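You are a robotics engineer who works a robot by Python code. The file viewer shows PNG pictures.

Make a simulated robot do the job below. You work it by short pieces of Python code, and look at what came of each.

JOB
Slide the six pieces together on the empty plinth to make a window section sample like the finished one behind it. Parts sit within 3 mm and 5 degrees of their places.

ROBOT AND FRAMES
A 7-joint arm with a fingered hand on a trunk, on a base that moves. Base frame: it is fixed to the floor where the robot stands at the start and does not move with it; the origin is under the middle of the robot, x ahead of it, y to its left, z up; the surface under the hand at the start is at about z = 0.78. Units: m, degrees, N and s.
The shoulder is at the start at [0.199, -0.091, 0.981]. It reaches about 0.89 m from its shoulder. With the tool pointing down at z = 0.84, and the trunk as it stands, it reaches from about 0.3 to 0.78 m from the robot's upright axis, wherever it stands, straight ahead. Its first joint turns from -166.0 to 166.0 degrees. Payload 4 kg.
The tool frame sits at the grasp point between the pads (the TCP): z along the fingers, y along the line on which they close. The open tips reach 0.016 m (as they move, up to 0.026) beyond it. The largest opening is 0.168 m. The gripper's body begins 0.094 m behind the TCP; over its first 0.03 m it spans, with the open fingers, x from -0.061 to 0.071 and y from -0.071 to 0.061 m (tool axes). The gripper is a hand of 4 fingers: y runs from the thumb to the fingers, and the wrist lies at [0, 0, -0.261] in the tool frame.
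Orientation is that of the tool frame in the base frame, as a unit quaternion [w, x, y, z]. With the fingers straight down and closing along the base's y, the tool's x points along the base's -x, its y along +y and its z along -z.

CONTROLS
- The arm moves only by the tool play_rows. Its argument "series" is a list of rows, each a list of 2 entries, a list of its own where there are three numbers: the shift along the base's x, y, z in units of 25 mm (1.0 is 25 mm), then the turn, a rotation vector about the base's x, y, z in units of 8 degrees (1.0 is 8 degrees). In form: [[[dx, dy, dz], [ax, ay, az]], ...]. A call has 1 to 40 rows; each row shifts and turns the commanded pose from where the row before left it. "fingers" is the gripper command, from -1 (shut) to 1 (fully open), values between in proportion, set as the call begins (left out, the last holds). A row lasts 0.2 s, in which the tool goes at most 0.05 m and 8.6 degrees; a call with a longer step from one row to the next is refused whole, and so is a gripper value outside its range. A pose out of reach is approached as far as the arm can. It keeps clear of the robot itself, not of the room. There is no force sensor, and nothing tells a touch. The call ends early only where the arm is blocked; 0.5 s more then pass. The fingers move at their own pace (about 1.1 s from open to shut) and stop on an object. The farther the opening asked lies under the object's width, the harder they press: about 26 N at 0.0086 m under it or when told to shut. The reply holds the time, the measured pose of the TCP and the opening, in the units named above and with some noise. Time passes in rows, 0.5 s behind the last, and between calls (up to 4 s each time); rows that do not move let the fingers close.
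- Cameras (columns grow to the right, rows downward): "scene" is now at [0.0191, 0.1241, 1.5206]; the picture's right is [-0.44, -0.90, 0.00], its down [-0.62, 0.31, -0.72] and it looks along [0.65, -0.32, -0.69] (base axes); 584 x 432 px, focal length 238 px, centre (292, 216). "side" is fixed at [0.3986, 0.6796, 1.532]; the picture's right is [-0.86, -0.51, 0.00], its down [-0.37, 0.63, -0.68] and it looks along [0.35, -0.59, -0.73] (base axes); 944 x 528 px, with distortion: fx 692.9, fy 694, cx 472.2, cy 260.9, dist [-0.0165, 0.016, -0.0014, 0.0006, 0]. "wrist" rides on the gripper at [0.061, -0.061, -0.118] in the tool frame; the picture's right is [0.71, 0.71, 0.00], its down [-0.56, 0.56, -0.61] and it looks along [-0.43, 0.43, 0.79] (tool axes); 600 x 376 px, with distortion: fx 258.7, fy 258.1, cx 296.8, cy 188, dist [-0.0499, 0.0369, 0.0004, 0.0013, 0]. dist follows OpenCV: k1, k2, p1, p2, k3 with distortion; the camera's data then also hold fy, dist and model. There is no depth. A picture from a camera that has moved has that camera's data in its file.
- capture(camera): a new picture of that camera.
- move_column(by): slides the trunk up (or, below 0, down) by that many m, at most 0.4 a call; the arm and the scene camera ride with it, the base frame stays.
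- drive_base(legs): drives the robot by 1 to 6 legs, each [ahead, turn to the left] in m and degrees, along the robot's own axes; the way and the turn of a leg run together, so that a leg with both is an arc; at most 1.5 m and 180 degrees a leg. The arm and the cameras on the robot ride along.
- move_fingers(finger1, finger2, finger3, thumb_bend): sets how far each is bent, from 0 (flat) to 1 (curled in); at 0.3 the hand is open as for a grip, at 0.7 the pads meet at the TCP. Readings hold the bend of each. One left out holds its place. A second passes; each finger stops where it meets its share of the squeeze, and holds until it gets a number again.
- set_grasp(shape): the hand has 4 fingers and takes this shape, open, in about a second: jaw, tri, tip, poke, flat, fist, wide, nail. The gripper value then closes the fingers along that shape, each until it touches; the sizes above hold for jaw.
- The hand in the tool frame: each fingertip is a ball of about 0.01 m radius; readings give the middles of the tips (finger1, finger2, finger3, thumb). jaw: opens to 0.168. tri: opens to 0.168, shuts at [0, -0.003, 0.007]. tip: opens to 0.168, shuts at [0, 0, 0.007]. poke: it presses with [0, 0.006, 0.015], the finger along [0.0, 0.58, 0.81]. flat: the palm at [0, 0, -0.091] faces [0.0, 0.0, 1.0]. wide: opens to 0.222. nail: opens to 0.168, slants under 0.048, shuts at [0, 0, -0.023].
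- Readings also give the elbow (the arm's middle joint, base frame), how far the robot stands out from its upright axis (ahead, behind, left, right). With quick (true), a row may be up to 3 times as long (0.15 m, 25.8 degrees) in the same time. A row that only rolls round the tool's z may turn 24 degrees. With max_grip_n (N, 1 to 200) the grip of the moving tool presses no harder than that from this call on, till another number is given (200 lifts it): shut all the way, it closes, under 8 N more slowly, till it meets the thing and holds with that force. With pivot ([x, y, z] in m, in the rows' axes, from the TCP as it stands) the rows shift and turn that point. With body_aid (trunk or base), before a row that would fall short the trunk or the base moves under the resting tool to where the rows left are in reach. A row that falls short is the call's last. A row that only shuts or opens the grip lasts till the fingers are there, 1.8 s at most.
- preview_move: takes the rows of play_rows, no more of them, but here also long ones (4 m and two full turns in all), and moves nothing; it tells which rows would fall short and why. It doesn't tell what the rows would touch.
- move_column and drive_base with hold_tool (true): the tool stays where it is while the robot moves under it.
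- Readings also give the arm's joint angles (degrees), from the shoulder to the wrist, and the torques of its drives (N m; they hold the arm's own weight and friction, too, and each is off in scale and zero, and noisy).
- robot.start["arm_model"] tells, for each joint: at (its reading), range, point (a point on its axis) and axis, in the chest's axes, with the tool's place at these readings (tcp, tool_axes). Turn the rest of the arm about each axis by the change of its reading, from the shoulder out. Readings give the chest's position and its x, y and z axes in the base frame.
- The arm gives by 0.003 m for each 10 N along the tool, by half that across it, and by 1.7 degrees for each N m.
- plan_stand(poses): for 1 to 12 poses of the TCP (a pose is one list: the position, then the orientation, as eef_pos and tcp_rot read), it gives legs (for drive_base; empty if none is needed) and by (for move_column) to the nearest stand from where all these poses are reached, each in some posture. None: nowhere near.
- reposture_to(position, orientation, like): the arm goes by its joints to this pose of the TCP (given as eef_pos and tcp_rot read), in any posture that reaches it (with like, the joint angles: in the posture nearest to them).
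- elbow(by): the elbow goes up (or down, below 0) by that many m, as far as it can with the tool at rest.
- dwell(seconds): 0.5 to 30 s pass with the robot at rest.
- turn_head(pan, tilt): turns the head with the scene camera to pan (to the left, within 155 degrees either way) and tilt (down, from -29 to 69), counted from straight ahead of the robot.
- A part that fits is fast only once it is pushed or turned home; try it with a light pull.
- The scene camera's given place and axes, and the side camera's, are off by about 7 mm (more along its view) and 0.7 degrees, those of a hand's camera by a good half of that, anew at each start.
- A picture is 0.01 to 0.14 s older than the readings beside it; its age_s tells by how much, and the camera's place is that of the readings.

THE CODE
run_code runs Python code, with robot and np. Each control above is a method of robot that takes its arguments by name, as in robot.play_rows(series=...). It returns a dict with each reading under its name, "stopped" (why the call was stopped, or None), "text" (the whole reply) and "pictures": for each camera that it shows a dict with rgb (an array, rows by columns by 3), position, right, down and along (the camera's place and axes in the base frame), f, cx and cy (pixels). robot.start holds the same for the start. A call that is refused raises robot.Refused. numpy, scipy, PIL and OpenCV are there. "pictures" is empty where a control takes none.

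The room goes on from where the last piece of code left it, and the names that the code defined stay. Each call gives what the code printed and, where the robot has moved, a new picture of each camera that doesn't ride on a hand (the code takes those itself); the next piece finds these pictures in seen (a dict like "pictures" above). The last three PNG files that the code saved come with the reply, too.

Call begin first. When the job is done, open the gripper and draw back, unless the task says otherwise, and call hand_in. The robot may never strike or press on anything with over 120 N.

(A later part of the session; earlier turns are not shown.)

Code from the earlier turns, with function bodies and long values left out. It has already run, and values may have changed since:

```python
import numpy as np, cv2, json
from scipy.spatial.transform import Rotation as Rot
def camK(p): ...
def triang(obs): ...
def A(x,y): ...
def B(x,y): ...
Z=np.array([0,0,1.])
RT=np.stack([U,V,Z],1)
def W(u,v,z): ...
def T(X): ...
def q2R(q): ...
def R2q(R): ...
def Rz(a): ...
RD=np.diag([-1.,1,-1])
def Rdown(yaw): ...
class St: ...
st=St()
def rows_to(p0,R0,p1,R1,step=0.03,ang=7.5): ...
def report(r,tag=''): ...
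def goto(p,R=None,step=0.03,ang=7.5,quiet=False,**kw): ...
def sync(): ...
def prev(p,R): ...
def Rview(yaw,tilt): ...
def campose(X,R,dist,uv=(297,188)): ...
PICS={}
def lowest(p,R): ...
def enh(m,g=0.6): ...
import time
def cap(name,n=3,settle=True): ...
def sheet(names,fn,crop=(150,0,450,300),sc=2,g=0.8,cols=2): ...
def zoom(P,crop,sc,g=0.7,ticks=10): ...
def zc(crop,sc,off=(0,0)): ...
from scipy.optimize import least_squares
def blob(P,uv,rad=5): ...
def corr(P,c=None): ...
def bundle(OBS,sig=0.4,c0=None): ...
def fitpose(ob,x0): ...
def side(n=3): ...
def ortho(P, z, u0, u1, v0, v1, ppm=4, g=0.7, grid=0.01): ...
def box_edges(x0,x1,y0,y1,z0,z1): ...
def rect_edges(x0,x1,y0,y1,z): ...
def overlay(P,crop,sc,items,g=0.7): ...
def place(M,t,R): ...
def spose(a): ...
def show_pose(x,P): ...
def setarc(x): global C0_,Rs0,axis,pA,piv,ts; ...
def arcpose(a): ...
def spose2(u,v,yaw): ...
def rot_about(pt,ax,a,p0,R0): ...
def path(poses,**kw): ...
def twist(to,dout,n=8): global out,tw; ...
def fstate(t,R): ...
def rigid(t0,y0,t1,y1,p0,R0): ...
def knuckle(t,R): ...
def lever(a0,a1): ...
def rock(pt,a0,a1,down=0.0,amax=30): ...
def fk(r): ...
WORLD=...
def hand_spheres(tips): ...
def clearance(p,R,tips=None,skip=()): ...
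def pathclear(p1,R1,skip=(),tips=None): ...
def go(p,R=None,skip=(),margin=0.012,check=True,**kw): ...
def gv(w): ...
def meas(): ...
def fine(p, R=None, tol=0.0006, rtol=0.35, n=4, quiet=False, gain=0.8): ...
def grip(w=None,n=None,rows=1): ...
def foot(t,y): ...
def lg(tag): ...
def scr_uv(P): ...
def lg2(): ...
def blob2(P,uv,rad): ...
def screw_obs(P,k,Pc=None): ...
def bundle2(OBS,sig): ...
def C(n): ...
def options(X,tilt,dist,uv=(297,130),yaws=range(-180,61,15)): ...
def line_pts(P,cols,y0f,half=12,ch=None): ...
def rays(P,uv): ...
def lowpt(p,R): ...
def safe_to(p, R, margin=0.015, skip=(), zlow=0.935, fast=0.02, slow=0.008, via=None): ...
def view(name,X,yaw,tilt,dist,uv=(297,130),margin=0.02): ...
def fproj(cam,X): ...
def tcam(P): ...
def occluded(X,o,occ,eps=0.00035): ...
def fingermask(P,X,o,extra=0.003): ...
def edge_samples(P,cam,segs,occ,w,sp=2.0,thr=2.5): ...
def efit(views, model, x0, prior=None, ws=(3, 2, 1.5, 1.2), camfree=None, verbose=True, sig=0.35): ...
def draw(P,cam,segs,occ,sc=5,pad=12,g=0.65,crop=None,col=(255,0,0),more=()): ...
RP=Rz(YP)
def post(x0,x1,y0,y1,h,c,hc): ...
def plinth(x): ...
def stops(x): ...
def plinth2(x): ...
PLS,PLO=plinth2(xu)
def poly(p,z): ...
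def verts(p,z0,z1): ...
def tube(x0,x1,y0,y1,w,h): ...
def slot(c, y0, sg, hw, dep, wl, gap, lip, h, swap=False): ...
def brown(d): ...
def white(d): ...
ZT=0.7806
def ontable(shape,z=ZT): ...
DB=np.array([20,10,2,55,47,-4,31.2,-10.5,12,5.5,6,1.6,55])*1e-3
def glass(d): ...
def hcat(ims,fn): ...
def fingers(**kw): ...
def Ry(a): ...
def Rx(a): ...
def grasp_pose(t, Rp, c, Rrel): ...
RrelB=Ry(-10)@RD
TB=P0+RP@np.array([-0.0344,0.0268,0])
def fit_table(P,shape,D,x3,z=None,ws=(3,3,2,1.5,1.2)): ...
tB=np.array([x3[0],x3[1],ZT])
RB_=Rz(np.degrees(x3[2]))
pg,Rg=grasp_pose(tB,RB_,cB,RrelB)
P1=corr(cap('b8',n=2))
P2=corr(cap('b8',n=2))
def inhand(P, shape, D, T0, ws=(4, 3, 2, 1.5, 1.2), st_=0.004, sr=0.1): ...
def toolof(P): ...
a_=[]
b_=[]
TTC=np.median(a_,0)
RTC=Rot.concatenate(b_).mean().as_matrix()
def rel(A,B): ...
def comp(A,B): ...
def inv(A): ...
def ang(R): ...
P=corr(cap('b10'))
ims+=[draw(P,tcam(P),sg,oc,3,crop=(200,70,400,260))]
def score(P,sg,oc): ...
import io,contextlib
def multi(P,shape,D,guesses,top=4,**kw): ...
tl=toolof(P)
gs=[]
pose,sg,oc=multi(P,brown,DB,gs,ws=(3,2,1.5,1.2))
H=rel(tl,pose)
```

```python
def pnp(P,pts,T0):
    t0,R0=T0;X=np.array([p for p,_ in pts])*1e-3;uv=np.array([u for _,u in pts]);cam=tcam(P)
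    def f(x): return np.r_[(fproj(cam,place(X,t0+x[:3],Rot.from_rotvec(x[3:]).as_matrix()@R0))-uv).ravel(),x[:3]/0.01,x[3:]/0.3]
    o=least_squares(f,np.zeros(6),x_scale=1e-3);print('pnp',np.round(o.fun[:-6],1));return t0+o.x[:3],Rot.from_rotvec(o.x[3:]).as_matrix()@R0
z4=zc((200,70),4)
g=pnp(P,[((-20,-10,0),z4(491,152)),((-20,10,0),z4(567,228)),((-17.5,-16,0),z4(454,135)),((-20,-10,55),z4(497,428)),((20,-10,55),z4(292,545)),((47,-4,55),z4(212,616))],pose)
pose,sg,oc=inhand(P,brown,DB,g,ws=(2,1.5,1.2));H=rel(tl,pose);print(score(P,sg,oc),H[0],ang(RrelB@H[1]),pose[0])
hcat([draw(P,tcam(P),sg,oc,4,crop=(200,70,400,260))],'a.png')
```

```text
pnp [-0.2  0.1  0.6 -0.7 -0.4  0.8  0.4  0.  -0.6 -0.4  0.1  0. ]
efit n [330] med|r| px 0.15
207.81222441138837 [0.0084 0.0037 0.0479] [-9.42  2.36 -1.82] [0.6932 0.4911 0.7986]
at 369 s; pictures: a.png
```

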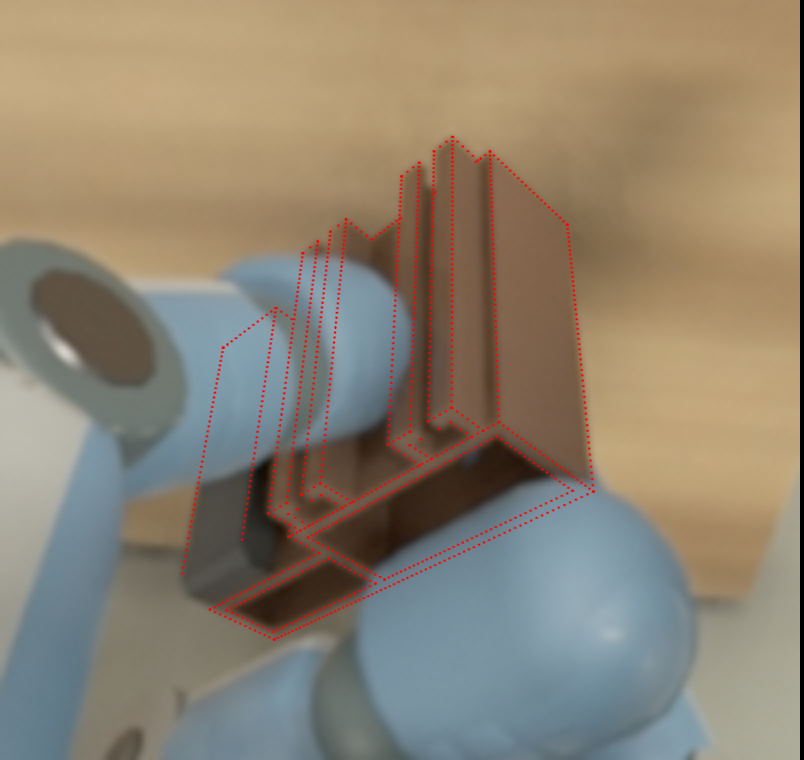

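```python
fingers(finger1=0.1)
def tool_for(Tpart,H):
    t,R=comp(Tpart,inv(H));return RT@t,RT@R
p,R=tool_for((np.array([0.645,0.50,ZT]),Rz(0)),H);print(T(p),T(R[:,2]),clearance(p,R))
go(st.p+Z*0.02,step=0.005)
go(p+Z*0.04,R,step=0.008,ang=4)
go(p+Z*0.006,R,step=0.005,margin=0.008)
P=corr(cap('b11'));pose,sg,oc=inhand(P,brown,DB,comp(toolof(P),H),ws=(2,1.5,1.2));print(pose[0],ang(pose[1]),score(P,sg,oc))
goto(st.p-Z*(pose[0][2]-ZT+0.0005),step=0.001)
fingers(thumb_bend=0.66);fingers(thumb_bend=0.60);fingers(finger2=0.52,thumb_bend=0.55)
P=corr(cap('b12'));x3,(sg,oc)=fit_table(P,brown,DB,np.r_[pose[0][:2],np.radians(ang(pose[1])[2])])
hcat([draw(P,tcam(P),sg,oc,4,crop=(200,70,400,260))],'a.png')
```

```text
bend [0.12, 0.62, 1.0, 0.7] tips [-0.0002, 0.0226, 0.0127] [-0.0001, -0.0143, 0.0089] 0.103
[0.6432 0.4883 0.8279] [ 0.2113  0.1667 -0.9631] {'table': np.float64(0.01632581687066754), 'wall': np.float64(0.12816970288642232), 'frame': np.float64(0.33042930179476004), 'rack': np.float64(0.33841407394969525), 'plinth': np.float64(-0.011777446720149017), 'holder': np.float64(0.14626184937922096), 'bead': np.float64(0.27777371312153254), 'white': np.float64(0.13500935002194636), 'glass': np.float64(0.22179682936848638), 'sample': np.float64(0.14792609441577034)}
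 t 372.7 uvz [0.6897 0.4886 0.8684] err mm [1.7 1.1 0.4] rot [ 0.2 -0.2  0.7] w 0.103 stop None
 t 375.8 uvz [0.6444 0.4892 0.8685] err mm [1.2 0.8 0.6] rot [ 0.1 -0.2  0.5] w 0.103 stop None
Traceback (most recent call last):
  File "code74", line 8, in <module>
    go(p+Z*0.006,R,step=0.005,margin=0.008)
    ~~^^^^^^^^^^^^^^^^^^^^^^^^^^^^^^^^^^^^^
  File "code40", line 31, in go
    if c[0]<margin: raise RuntimeError('too near %s %.4f'%(c[1],c[0]))
                    ^^^^^^^^^^^^^^^^^^^^^^^^^^^^^^^^^^^^^^^^^^^^^^^^^^
RuntimeError: too near plinth -0.0087
at 376 s; pictures: scene, side
```

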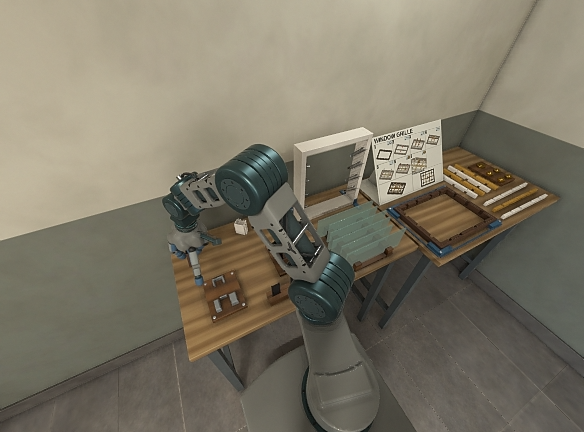

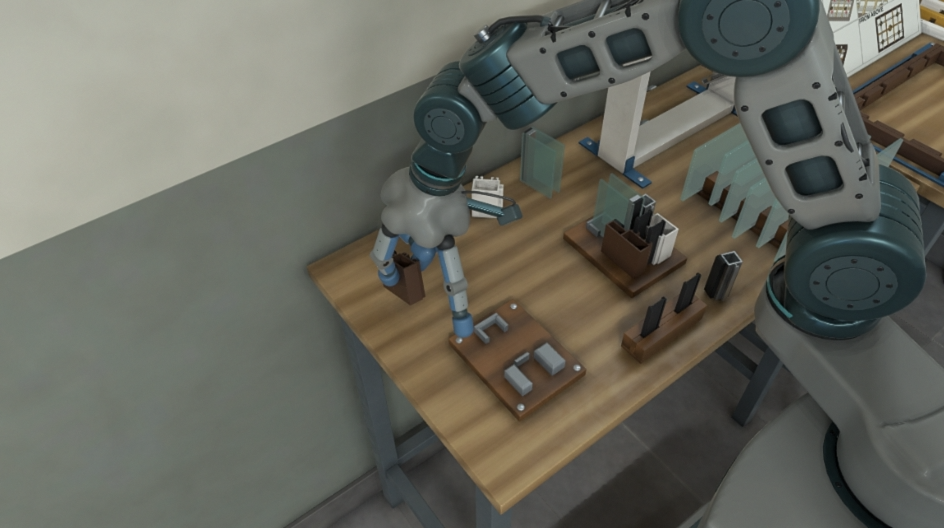

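```python
P=corr(cap('b11'));tl=toolof(P);g=comp(tl,H)
gs=[(g[0]+g[1]@np.array([0,dy,0]),g[1]@Rx(a)) for a in(-3,0,3) for dy in(-0.003,-0.001,0.001)]
pose,sg,oc=multi(P,brown,DB,gs,ws=(3,2,1.5,1.2));H=rel(tl,pose);print(H[0],ang(RrelB@H[1]),pose[0],ang(pose[1]))
hcat([draw(P,tcam(P),sg,oc,4,crop=(200,70,400,260))],'a.png')
p,R=tool_for((np.array([0.645,0.525,ZT]),Rz(0)),H);print(T(p),T(R[:,2]),clearance(p,R))
```

```text
scores [50, 49, 47, 47, 47, 44, 42]
[0.0092 0.0038 0.0481] [-4.95  4.32 -2.1 ] [0.6455 0.5001 0.8204] [4.58 1.97 0.46]
[0.6422 0.517  0.829 ] [ 0.2456  0.092  -0.965 ] {'table': np.float64(0.013432255981462426), 'wall': np.float64(0.13267324401021924), 'frame': np.float64(0.3740855554222782), 'rack': np.float64(0.3751069182721973), 'plinth': np.float64(0.015153953182369454), 'holder': np.float64(0.16850816913337338), 'bead': np.float64(0.30927255805491105), 'white': np.float64(0.1606130165953383), 'glass': np.float64(0.2591137739634046), 'sample': np.float64(0.18446659079187624)}
at 376 s; pictures: scene, side, a.png
```

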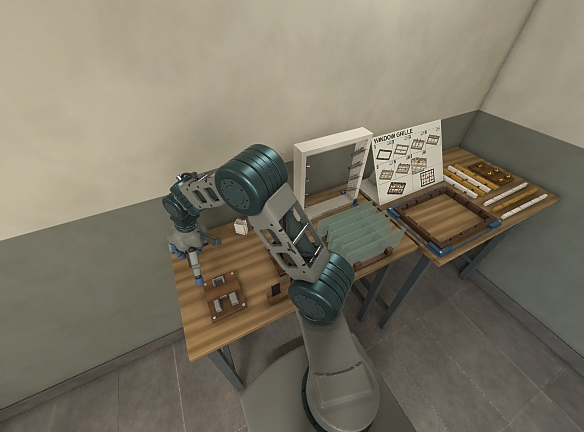

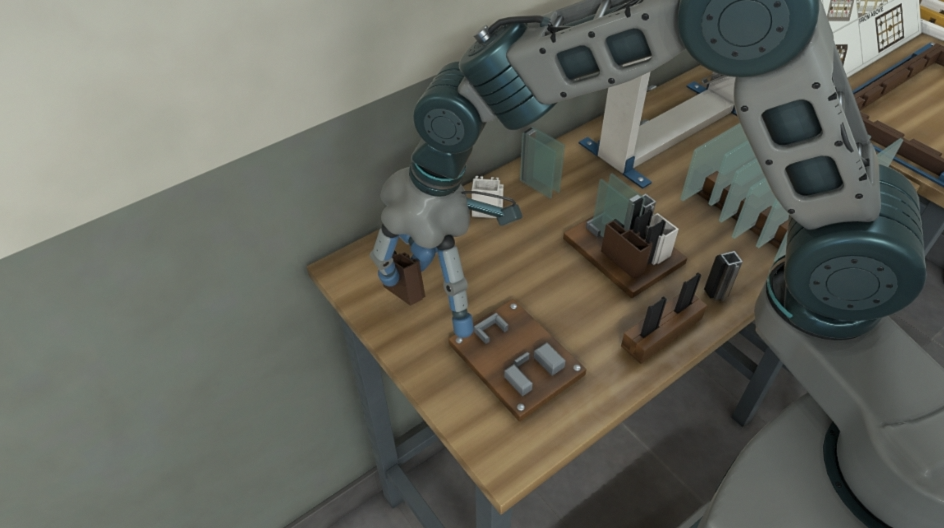

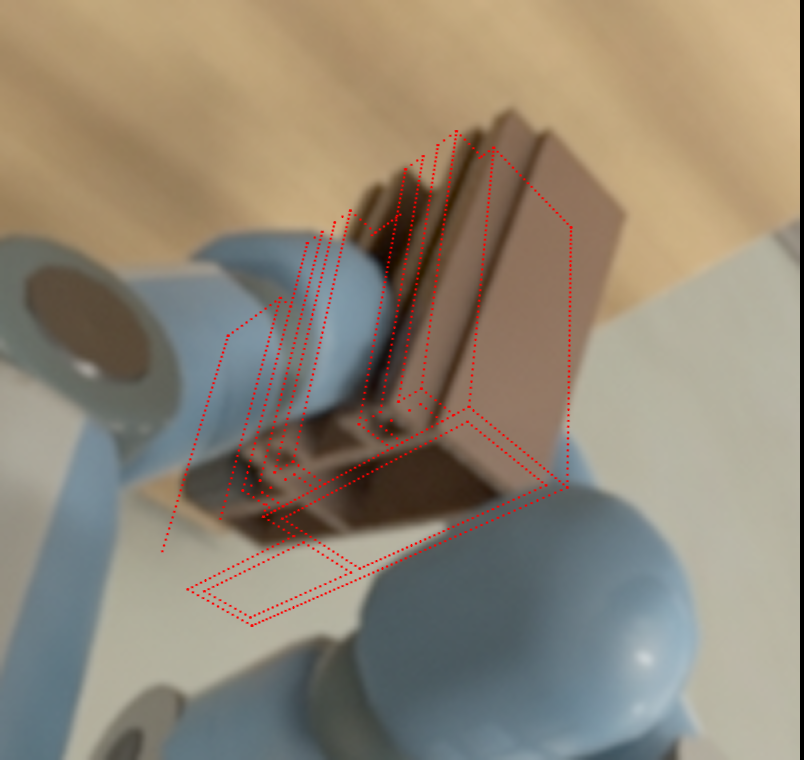

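```python
g=pnp(P,[((-20,-10,0),z4(549,129)),((-20,10,0),z4(628,213)),((-17.5,-16,0),z4(513,107)),((-20,-10,55),z4(437,425)),((20,10,55),z4(355,537)),((47,10,55),z4(262,547))],pose)
pose,sg,oc=inhand(P,brown,DB,g,ws=(2,2,1.5,1.2));H=rel(tl,pose);print(score(P,sg,oc),H[0],ang(RrelB@H[1]),pose[0],ang(pose[1]),st.r['bend'])
hcat([draw(P,tcam(P),sg,oc,4,crop=(200,70,400,260))],'a.png')
p,R=tool_for((np.array([0.645,0.525,ZT]),Rz(0)),H);print(T(p),T(R[:,2]),clearance(p,R))
```

```text
pnp [ 0.2 -0.3 -0.3  0.3 -0.1 -0.1  0.1  0.1 -0.4 -0.5  0.3  0.4]
efit n [386] med|r| px 0.17
274.27794883231826 [0.0204 0.0053 0.0473] [-3.01 20.51 -2.42] [0.6343 0.5014 0.8191] [ 6.09 18.17  1.51] [0.12, 0.62, 1.0, 0.7]
[0.6389 0.5171 0.8314] [ 0.5062  0.0636 -0.8601] {'table': np.float64(-0.01497958873058296), 'wall': np.float64(0.1500276700994893), 'frame': np.float64(0.3864740213218377), 'rack': np.float64(0.37701366113284135), 'plinth': np.float64(0.013614984827038604), 'holder': np.float64(0.14752111847513838), 'bead': np.float64(0.2980410959295298), 'white': np.float64(0.16973416233209918), 'glass': np.float64(0.2635318828299075), 'sample': np.float64(0.18460735738360198)}
at 376 s; pictures: a.png
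```

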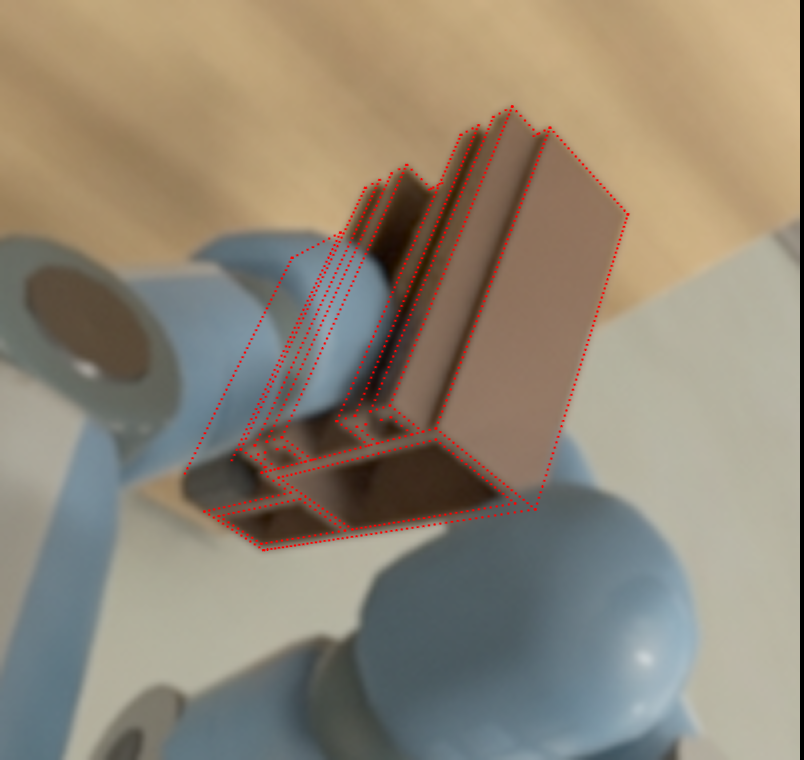

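```python
tipmid=(np.array(st.r['fingertips'][1])+np.array(st.r['fingertips'][3]))/2;cpart=H[1].T@(tipmid-H[0]);print('pinch in part',cpart)
R2=H[1]@Ry(-20);H2=(tipmid-R2@cpart,R2)
p,R=tool_for((np.array([0.645,0.525,ZT]),Rz(0)),H2);print(T(p),T(R[:,2]),clearance(p,R))
go(p+Z*0.035,R,step=0.005,ang=2)
go(p+Z*0.014,R,step=0.003,margin=0.008)
goto(p+Z*0.001,R,step=0.001)
P=corr(cap('b12'));tl=toolof(P);gs=[comp(tl,(tipmid-H[1]@Ry(a)@cpart,H[1]@Ry(a))) for a in(-20,-17,-14,-10)]
pose,sg,oc=multi(P,brown,DB,gs,ws=(3,2,1.5,1.2));print(pose[0],ang(pose[1]),st.r['bend'])
hcat([draw(P,tcam(P),sg,oc,4,crop=(200,70,400,260))],'a.png')
```

```text
pinch in part [-0.0007 -0.0031  0.0418]
[0.6423 0.5171 0.8327] [ 0.1815  0.0636 -0.9813] {'table': np.float64(0.024822941320670488), 'wall': np.float64(0.12537728439501522), 'frame': np.float64(0.37551658108088043), 'rack': np.float64(0.3797351785695265), 'plinth': np.float64(0.015577358952988), 'holder': np.float64(0.17916135273382777), 'bead': np.float64(0.3176710344242002), 'white': np.float64(0.16117040673736618), 'glass': np.float64(0.25995149891706576), 'sample': np.float64(0.19027970063348024)}
 t 378.3 uvz [0.6429 0.5191 0.8682] err mm [0.6 1.9 0.5] rot [ 0.1 -0.4  0.3] w 0.103 stop None
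 t 380.0 uvz [0.6421 0.5184 0.8467] err mm [-0.2  1.3 -0. ] rot [ 0.1 -0.4  0.3] w 0.103 stop None
 t 382.8 uvz [0.6422 0.5178 0.8356] err mm [-0.1  0.7  1.9] rot [ 0.  -0.5  0.3] w 0.103 stop None
scores [233, 233, 232, 114]
[0.6431 0.5247 0.7833] [-0.35  4.88  1.13] [0.12, 0.62, 1.0, 0.7]
at 383 s; pictures: scene, side, a.png
```

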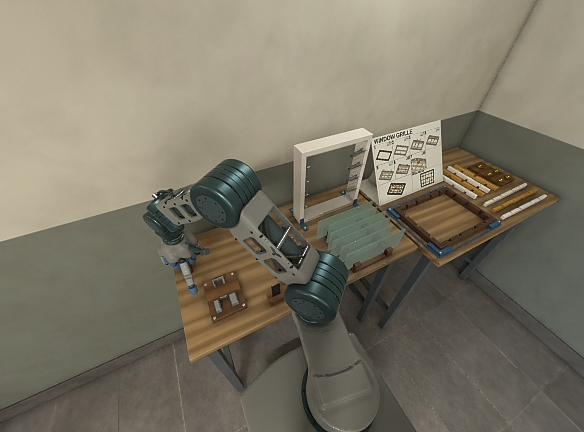

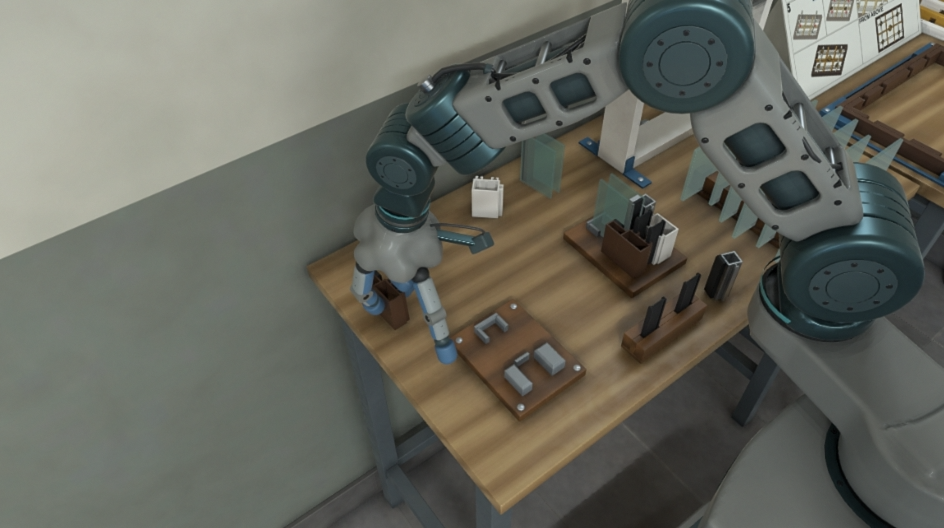

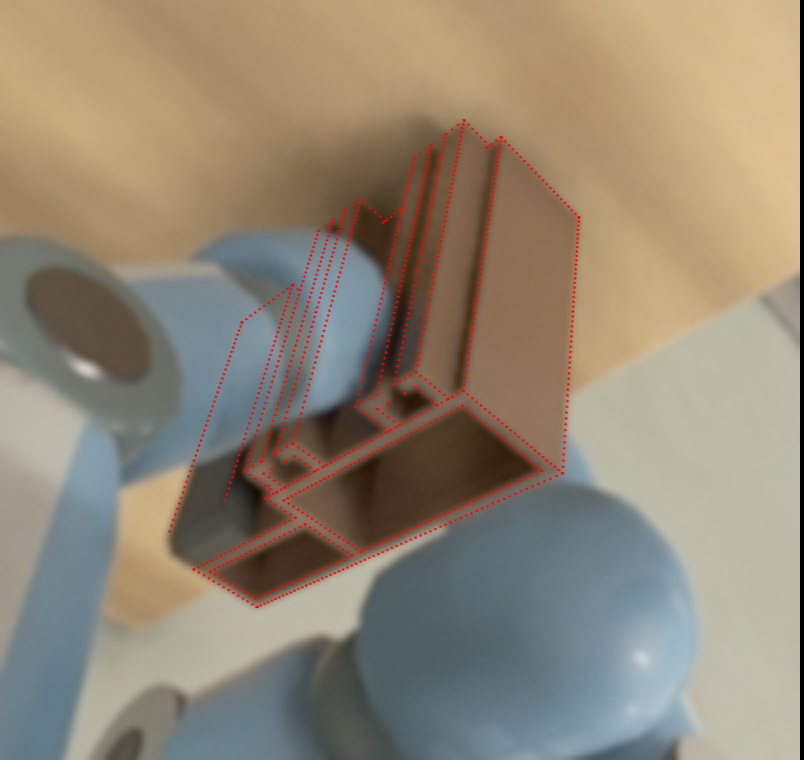

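```python
goto(st.p-Z*0.004,step=0.001)
fingers(thumb_bend=0.66);fingers(thumb_bend=0.60);fingers(finger2=0.52,thumb_bend=0.53)
P=corr(cap('b13'));x3,(sg,oc)=fit_table(P,brown,DB,np.r_[0.645,0.525,0.02])
ims=[draw(P,tcam(P),sg,oc,4,crop=(200,70,400,260))]
goto(st.p+Z*0.03,step=0.005);WORLD['brown']=(x3[0]+0.0135,x3[1]-0.003,0.034,0.013,np.degrees(x3[2]),0.836)
go(st.p+Z*0.04,Rdown(np.degrees(x3[2])),step=0.01,ang=3)
st.r=robot.set_grasp(shape='tip');st.r=robot.dwell(seconds=1);grip(0.05,rows=6);print(st.r['fingertips'])
P=corr(cap('b14'));x3,(sg,oc)=fit_table(P,brown,DB,x3)
ims+=[draw(P,tcam(P),sg,oc,4,crop=(200,20,400,260))];hcat(ims,'a.png')
```

```text
t 384.4 uvz [0.6418 0.5179 0.8308] err mm [-0.6  0.8  1.1] rot [ 0.  -0.5  0.3] w 0.103 stop None
bend [0.1, 0.62, 1.0, 0.66] tips [-0.0002, 0.0226, 0.0127] [0.0007, -0.0226, 0.0089] 0.107
bend [0.1, 0.62, 1.0, 0.6] tips [-0.0002, 0.0226, 0.0127] [-0.0001, -0.0298, 0.0068] 0.1082
bend [0.1, 0.51, 1.0, 0.53] tips [-0.0002, 0.0488, 0.0077] [0.0004, -0.0454, 0.0068] 0.1127
efit n [328] med|r| px 0.26
on table [0.6443 0.5244] -0.32
 t 392.8 uvz [0.6432 0.5166 0.8601] err mm [ 0.9 -0.5  0.4] rot [ 0.  -0.5  0.3] w 0.1127 stop None
 t 394.0 uvz [0.6428 0.5183 0.9022] err mm [0.5 1.1 2.5] rot [ 0.2 -0.2  0.7] w 0.1127 stop None
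grip 0.049 [0.04, 0.58, 0.04, 0.58] [0.0003, 0.0341, 0.0066] [-0.0002, -0.034, 0.0065]
[[0.1247, -0.0007, -0.0126], [0.0003, 0.0341, 0.0066], [-0.1235, -0.0003, -0.0122], [-0.0002, -0.034, 0.0065]]
efit n [297] med|r| px 0.16
on table [0.6445 0.5239] 2.03
at 399 s; pictures: scene, side, a.png
```

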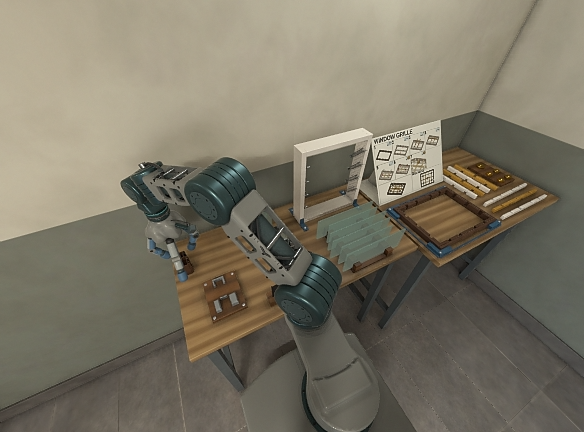

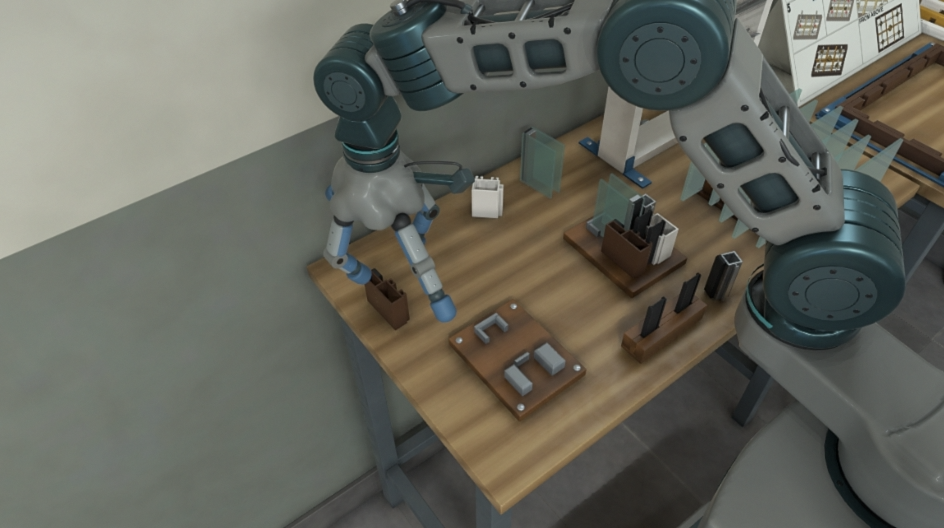

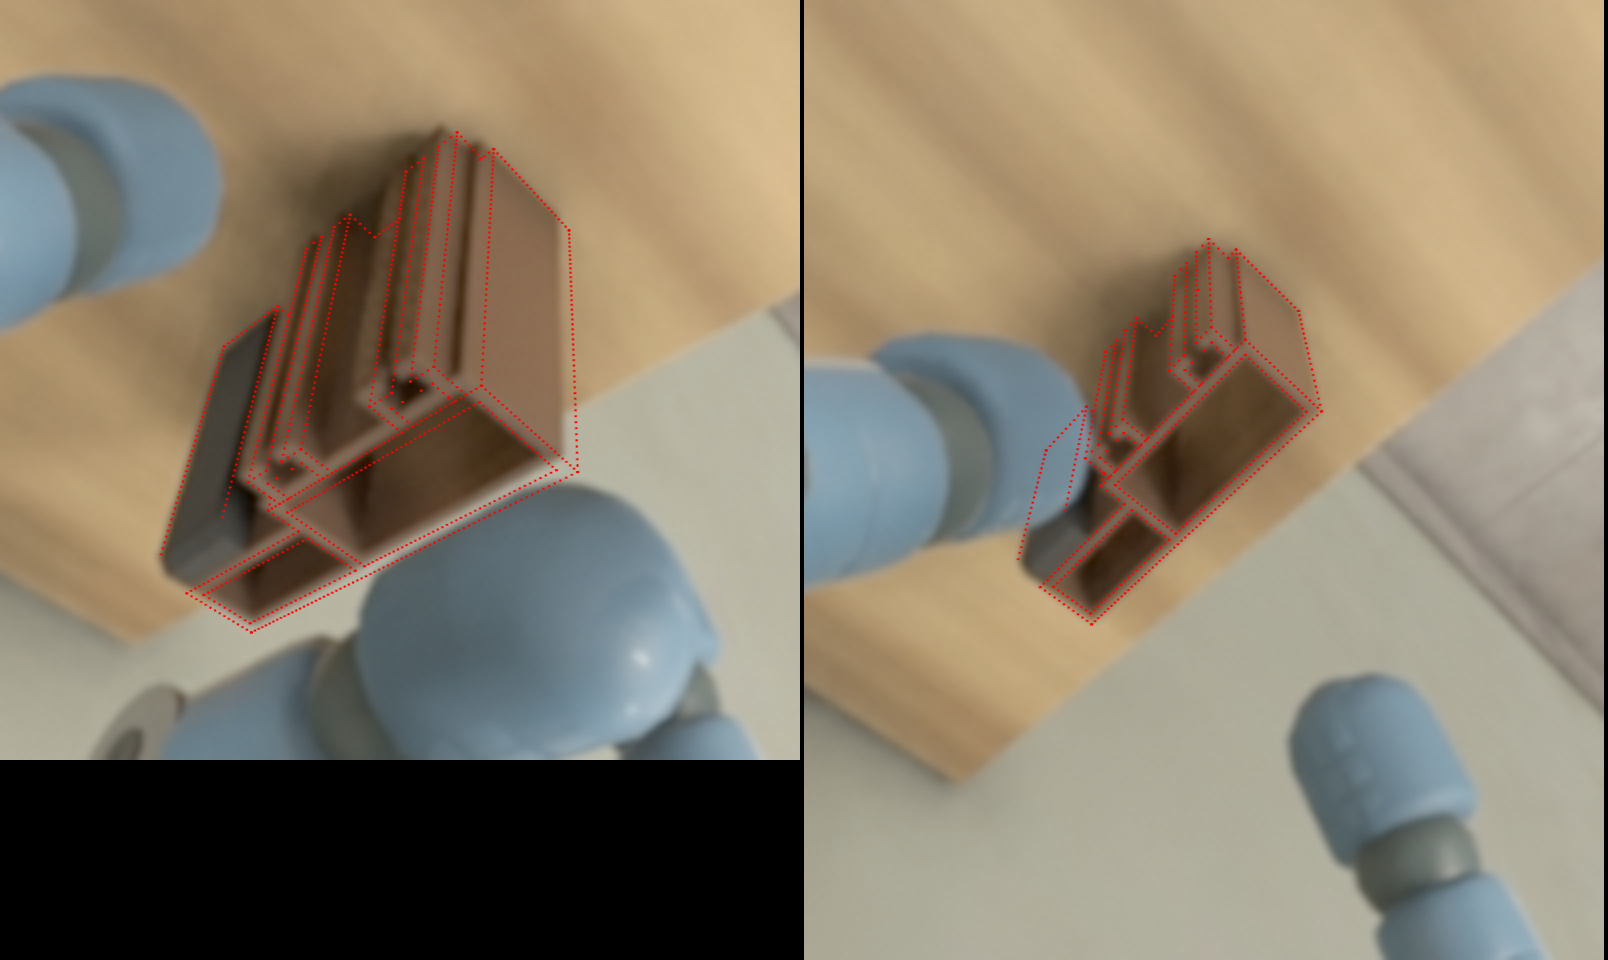

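```python
OFF=W(0.0004,0.0009,0.0006);ROFF=Rot.from_rotvec(RT@np.radians([0.1,-0.25,0.6])).as_matrix()
def cmd(p,R): return np.array(p)-OFF,ROFF.T@R
tB=np.array([x3[0],x3[1],ZT]);RB_=Rz(np.degrees(x3[2]))
pg,Rg=grasp_pose(tB,RB_,[0.0,-0.0022,0.042],RD);p,R=cmd(pg,Rg)
go(p+Z*0.035,R,step=0.01,margin=0.005);go(p,R,step=0.005,skip=('brown',),margin=0.008)
P1=corr(cap('b15'));x3,(sg,oc)=fit_table(P1,brown,DB,x3);tl=toolof(P1);H=rel(tl,oc[0][:2]);print('before',H[0],ang(RD@H[1]))
grip(None,18,rows=6)
P2=corr(cap('b16'));pose,sg2,oc2=inhand(P2,brown,DB,comp(toolof(P2),H),ws=(3,2,1.5,1.2));H=rel(toolof(P2),pose);print('gripped',H[0],ang(RD@H[1]),score(P2,sg2,oc2))
goto(st.p+Z*0.02,step=0.004);WORLD.pop('brown')
P3=corr(cap('b17'));pose,sg3,oc3=inhand(P3,brown,DB,comp(toolof(P3),H),ws=(3,2,1.5,1.2));H=rel(toolof(P3),pose);print('lifted',H[0],ang(RD@H[1]),score(P3,sg3,oc3))
cr=(220,70,400,260);hcat([draw(P,tcam(P),a,b,3,crop=cr) for P,a,b in((P1,sg,oc),(P2,sg2,oc2),(P3,sg3,oc3))],'a.png')
```

```text
t 400.7 uvz [0.6443 0.5204 0.863 ] err mm [ 0.1 -0.4 -0.5] rot [ 0.1 -0.3  0.5] w 0.049 stop None
 t 402.5 uvz [0.6457 0.5216 0.8286] err mm [1.4 0.8 0.1] rot [ 0.1 -0.3  0.5] w 0.049 stop None
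efit n [529] med|r| px 0.18
on table [0.6453 0.5231] 2.05
before [0.0005 0.0023 0.049 ] [-0.07  0.01  0.13]
grip 0.0201 [0.27, 0.65, 0.23, 0.66] [-0.0001, 0.0201, 0.0063] [0.0, -0.0157, 0.0065]
efit n [254] med|r| px 0.13
gripped [0.0001 0.0041 0.0506] [-0.29  0.22 -0.11] 164.5186200836091
 t 408.1 uvz [0.6444 0.522  0.8507] err mm [0.2 1.1 2.2] rot [ 0.1 -0.3  0.5] w 0.02 stop None
efit n [220] med|r| px 0.12
lifted [0.0008 0.0035 0.0499] [-0.76  1.29 -0.2 ] 159.53845877619148
at 409 s; pictures: scene, side, a.png
```

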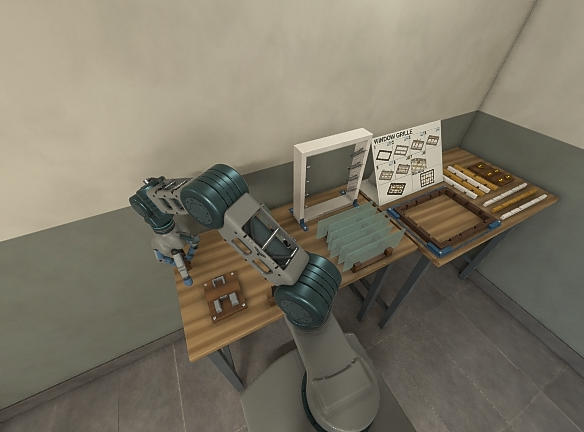

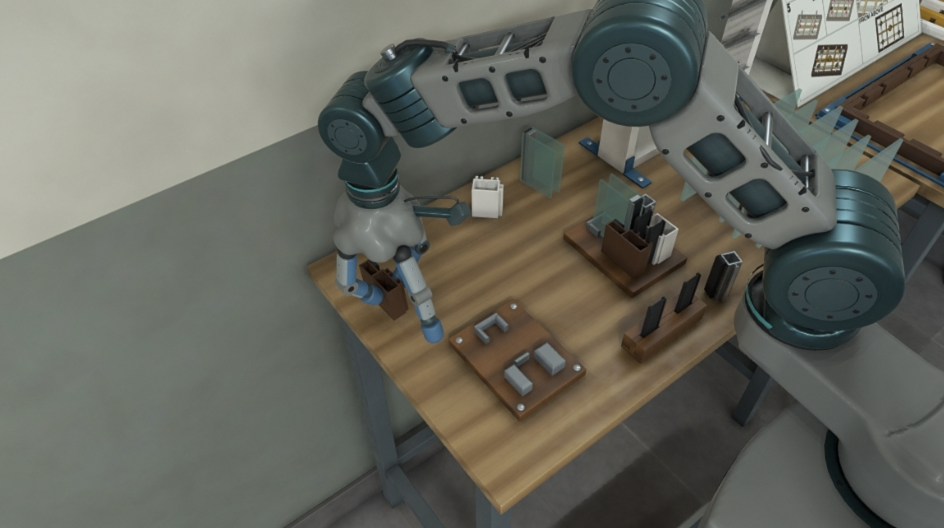

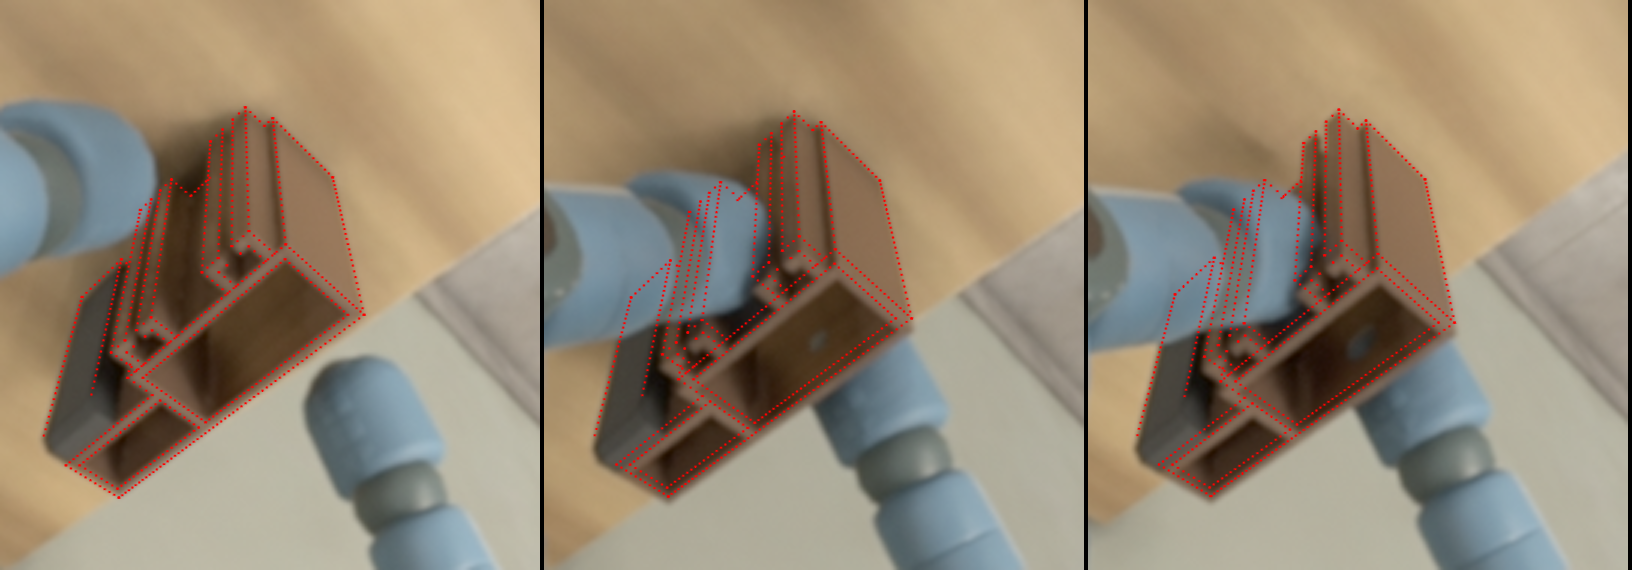

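```python
rng=np.random.default_rng(0)
def robust(P,shape,D,g,n=14,dt=0.0012,dr=2.0,zc_=0.03,**kw):
    gs=[g]
    for i in range(n):
        R=g[1]@Rot.from_rotvec(rng.normal(0,np.radians(dr),3)*[1,1,0.6]).as_matrix();gs.append((g[0]+rng.normal(0,dt,3)*[1,1,.4]+(g[1]-R)@np.array([0,0,zc_]),R))
    kw.setdefault('ws',(2.5,1.8,1.2,1.2))
    return multi(P,shape,D,gs,**kw)
t0=time.time();pose,sg3,oc3=robust(P3,brown,DB,(pose[0],pose[1]@Rx(-1.5)));H=rel(toolof(P3),pose);print('lifted',H[0],ang(RD@H[1]),time.time()-t0,st.r['fingertips'])
hcat([draw(P3,tcam(P3),sg3,oc3,5,crop=cr)],'a.png')
```

```text
scores [258, 257, 257, 257, 257, 235, 232]
lifted [0.0015 0.0025 0.047 ] [-2.41  2.44 -0.11] 4.454829692840576 [[0.0974, 0.0004, 0.0047], [-0.0001, 0.0192, 0.0057], [-0.0974, -0.0002, 0.0054], [-0.001, -0.0154, 0.0042]]
at 409 s; pictures: a.png
```

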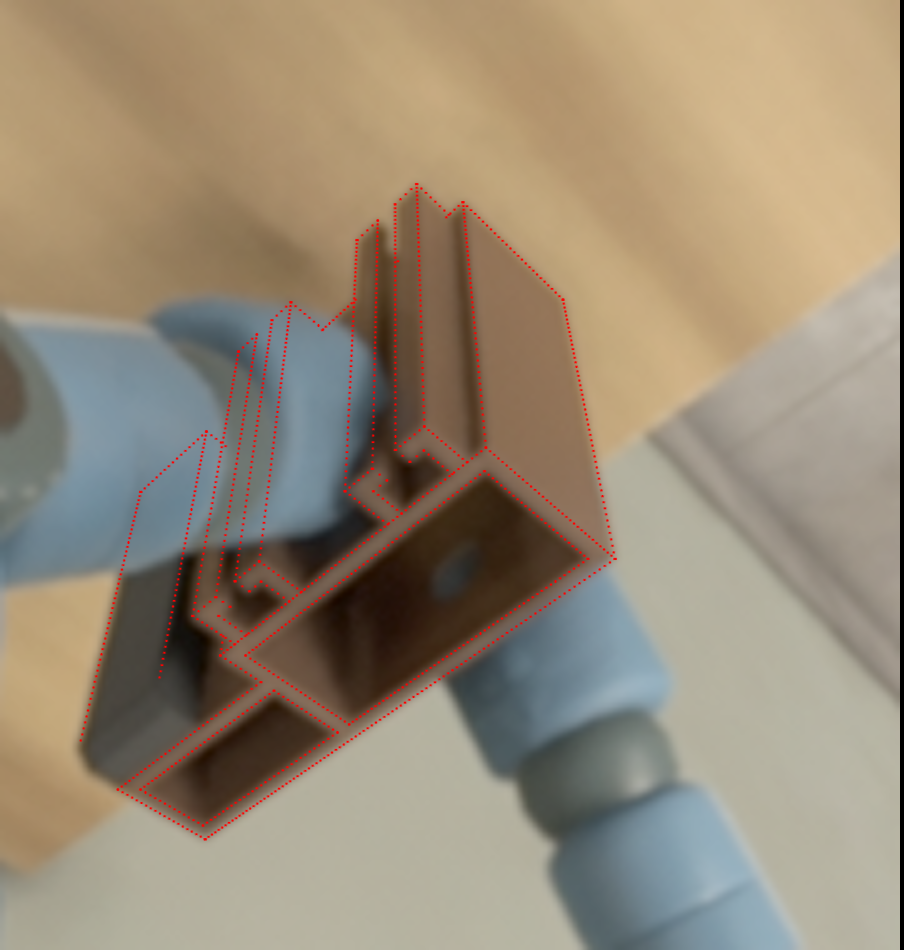

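```python
PLACED={}   # name -> (shape,D,(t,R))
def world_model():
    sg=[PLS];oc=list(PLO)
    for n,(shape,D,(t,R)) in PLACED.items():
        E,B=shape(D);oc.append((t,R,B))
        if n in('brown','white'): sg.append(place(E,t,R))
    return np.concatenate(sg),oc
def locate(P,held=(),only_plinth=True):
    sg,oc=world_model()
    if only_plinth: sg=PLS
    best=None
    for k in range(5):
        Q=corr(P,np.r_[rng.normal(0,0.0005,3)*(k>0),0,0,0])
        with contextlib.redirect_stdout(io.StringIO()): efit([Q],lambda x:(sg,oc+list(held)),np.zeros(0),ws=(2.5,1.5,1.2),camfree=(0.001,0.0015))
        K,d,R,t=efit.cams[0];Q['position']=RT@t;Q['right'],Q['down'],Q['along']=(RT@R).T
        sc_=score(Q,sg,oc+list(held))
        if best is None or sc_>best[0]: best=(sc_,Q,len(efit.S[0][0]))
    Q=best[1];print('locate score %.0f of %d, cam shift mm'%(best[0],best[2]),np.round(T(Q['position']-P['position'])*1e3,2));return Q
def measure(name,shape,D,target,n=8,**kw):
    global H
    P=corr(cap(name));pose,sg,oc=robust(P,shape,D,comp(toolof(P),H),n=n,dt=0.0007,dr=1.2,**kw);H=rel(toolof(P),pose)
    Q=locate(P,oc);pose=comp(toolof(Q),H);e=rel(target,pose)
    print('H',np.round(H[0]*1e3,1),'| part - target: mm',np.round(e[0]*1e3,2),'deg',ang(e[1]))
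    E,B=shape(D);return Q,pose,place(E,*pose),[(*pose,B)]
def show(Q,sg,oc,crop=(170,20,430,280),sc=4,fn='a.png',g=0.65):
    ws_,wo=world_model();hcat([draw(Q,tcam(Q),sg,oc+wo,sc,crop=crop,g=g,more=[(ws_,(0,255,0))])],fn)
def servo(pose,want,**kw):
    # move the commanded pose by the rigid motion that takes the part from pose to want
    dR=RT@want[1]@pose[1].T@RT.T;goto(RT@want[0]+dR@(st.p-RT@pose[0]),dR@st.R,quiet=True,**kw)
def up(Tp,h): return Tp[0]+np.array([0,0,h]),Tp[1]
TgB=(TB,RP)
p,R=cmd(*tool_for(up(TgB,0.05),H));print(T(p),clearance(p,R))
go(st.p+Z*0.045,step=0.01);go(p,R,step=0.012,ang=3)
go(p-Z*0.022,R,step=0.005)
Q,pose,sg,oc=measure('b18',brown,DB,TgB);show(Q,sg,oc);print(st.r['joint angles'])
```

```text
[0.4538 0.4541 0.8889] {'table': np.float64(0.08796209551726004), 'wall': np.float64(0.25015686808290577), 'frame': np.float64(0.37706124496702925), 'rack': np.float64(0.3380842665244689), 'plinth': np.float64(0.060457070992852094), 'holder': np.float64(0.09708058467651985), 'bead': np.float64(0.2519941517715768), 'white': np.float64(0.21751879878642913), 'glass': np.float64(0.28131367476613567), 'sample': np.float64(0.1508457671093147)}
 t 410.2 uvz [0.6442 0.5226 0.8928] err mm [ 0.   1.8 -0.7] rot [ 0.1 -0.3  0.5] w 0.0206 stop None
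 t 414.0 uvz [0.4541 0.4537 0.8884] err mm [ 0.3 -0.4 -0.5] rot [ 0.  -0.2  0.9] w 0.0205 stop None
 t 415.3 uvz [0.4538 0.4522 0.8673] err mm [ 0.  -1.9  0.4] rot [ 0.  -0.   0.7] w 0.0205 stop None
scores [263, 263, 263, 263, 263, 263, 263]
locate score 229 of 394, cam shift mm [-1.23 -0.19  0.1 ]
H [ 1.7  1.9 46.8] | part - target: mm [-0.31 -2.97 27.38] deg [-0.54  0.55  0.23]
[14.2, -64.1, 7.3, 131.3, 0.1, 38.3, -40.8]
at 416 s; pictures: scene, side, a.png
```

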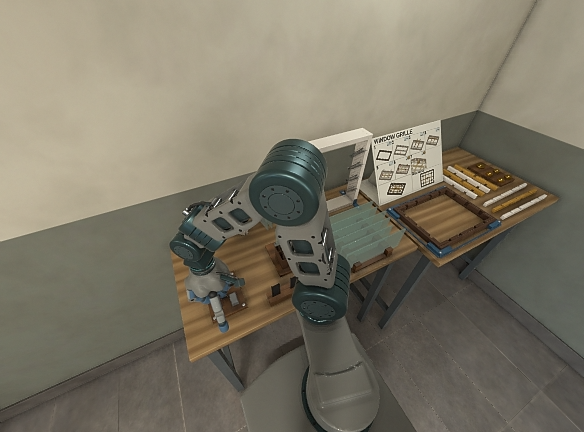

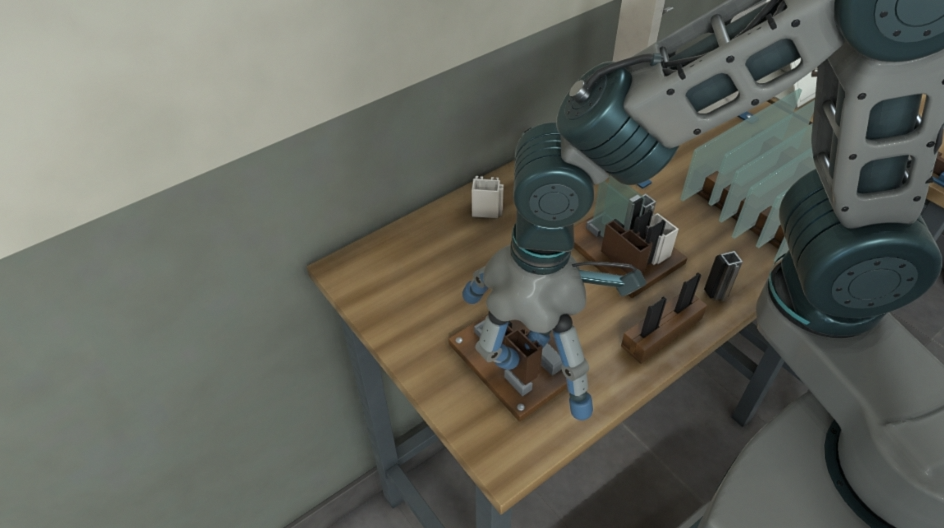

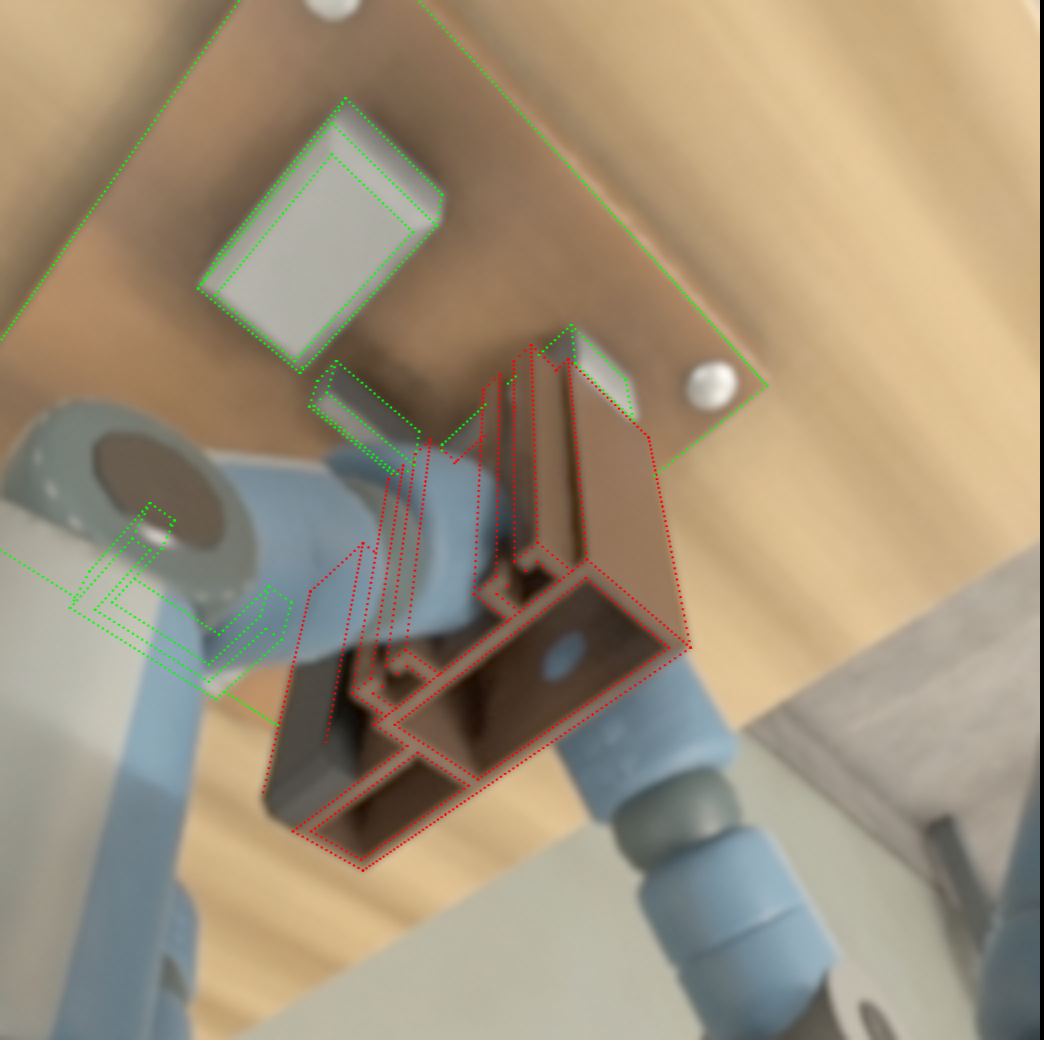

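```python
def align(name,shape,D,Tg,h,pose,tol=0.0005,rtol=0.7,n=4,**kw):
    for i in range(n):
        servo(pose,up(Tg,h),step=0.002,ang=1)
        Q,pose,sg,oc=measure(name,shape,D,Tg,**kw);e=rel(Tg,pose)
        if np.abs(e[0][:2]).max()<tol and np.abs(ang(e[1])).max()<rtol: break
    return Q,pose,sg,oc
Q,pose,sg,oc=align('b19',brown,DB,TgB,0.023,pose,n=4);show(Q,sg,oc,sc=3)
```

```text
scores [267, 267, 267, 267, 267, 267, 267]
locate score 239 of 432, cam shift mm [-0.64 -0.06  0.37]
H [ 1.6  2.  46.9] | part - target: mm [ 0.53  0.42 23.17] deg [ 0.29 -0.36 -0.2 ]
scores [273, 273, 273, 273, 273, 273, 178]
locate score 227 of 415, cam shift mm [0.43 0.81 0.02]
H [ 1.6  1.9 46.9] | part - target: mm [ 0.32  0.02 22.94] deg [-0.27  0.01 -0.13]
at 419 s; pictures: scene, side, a.png
```

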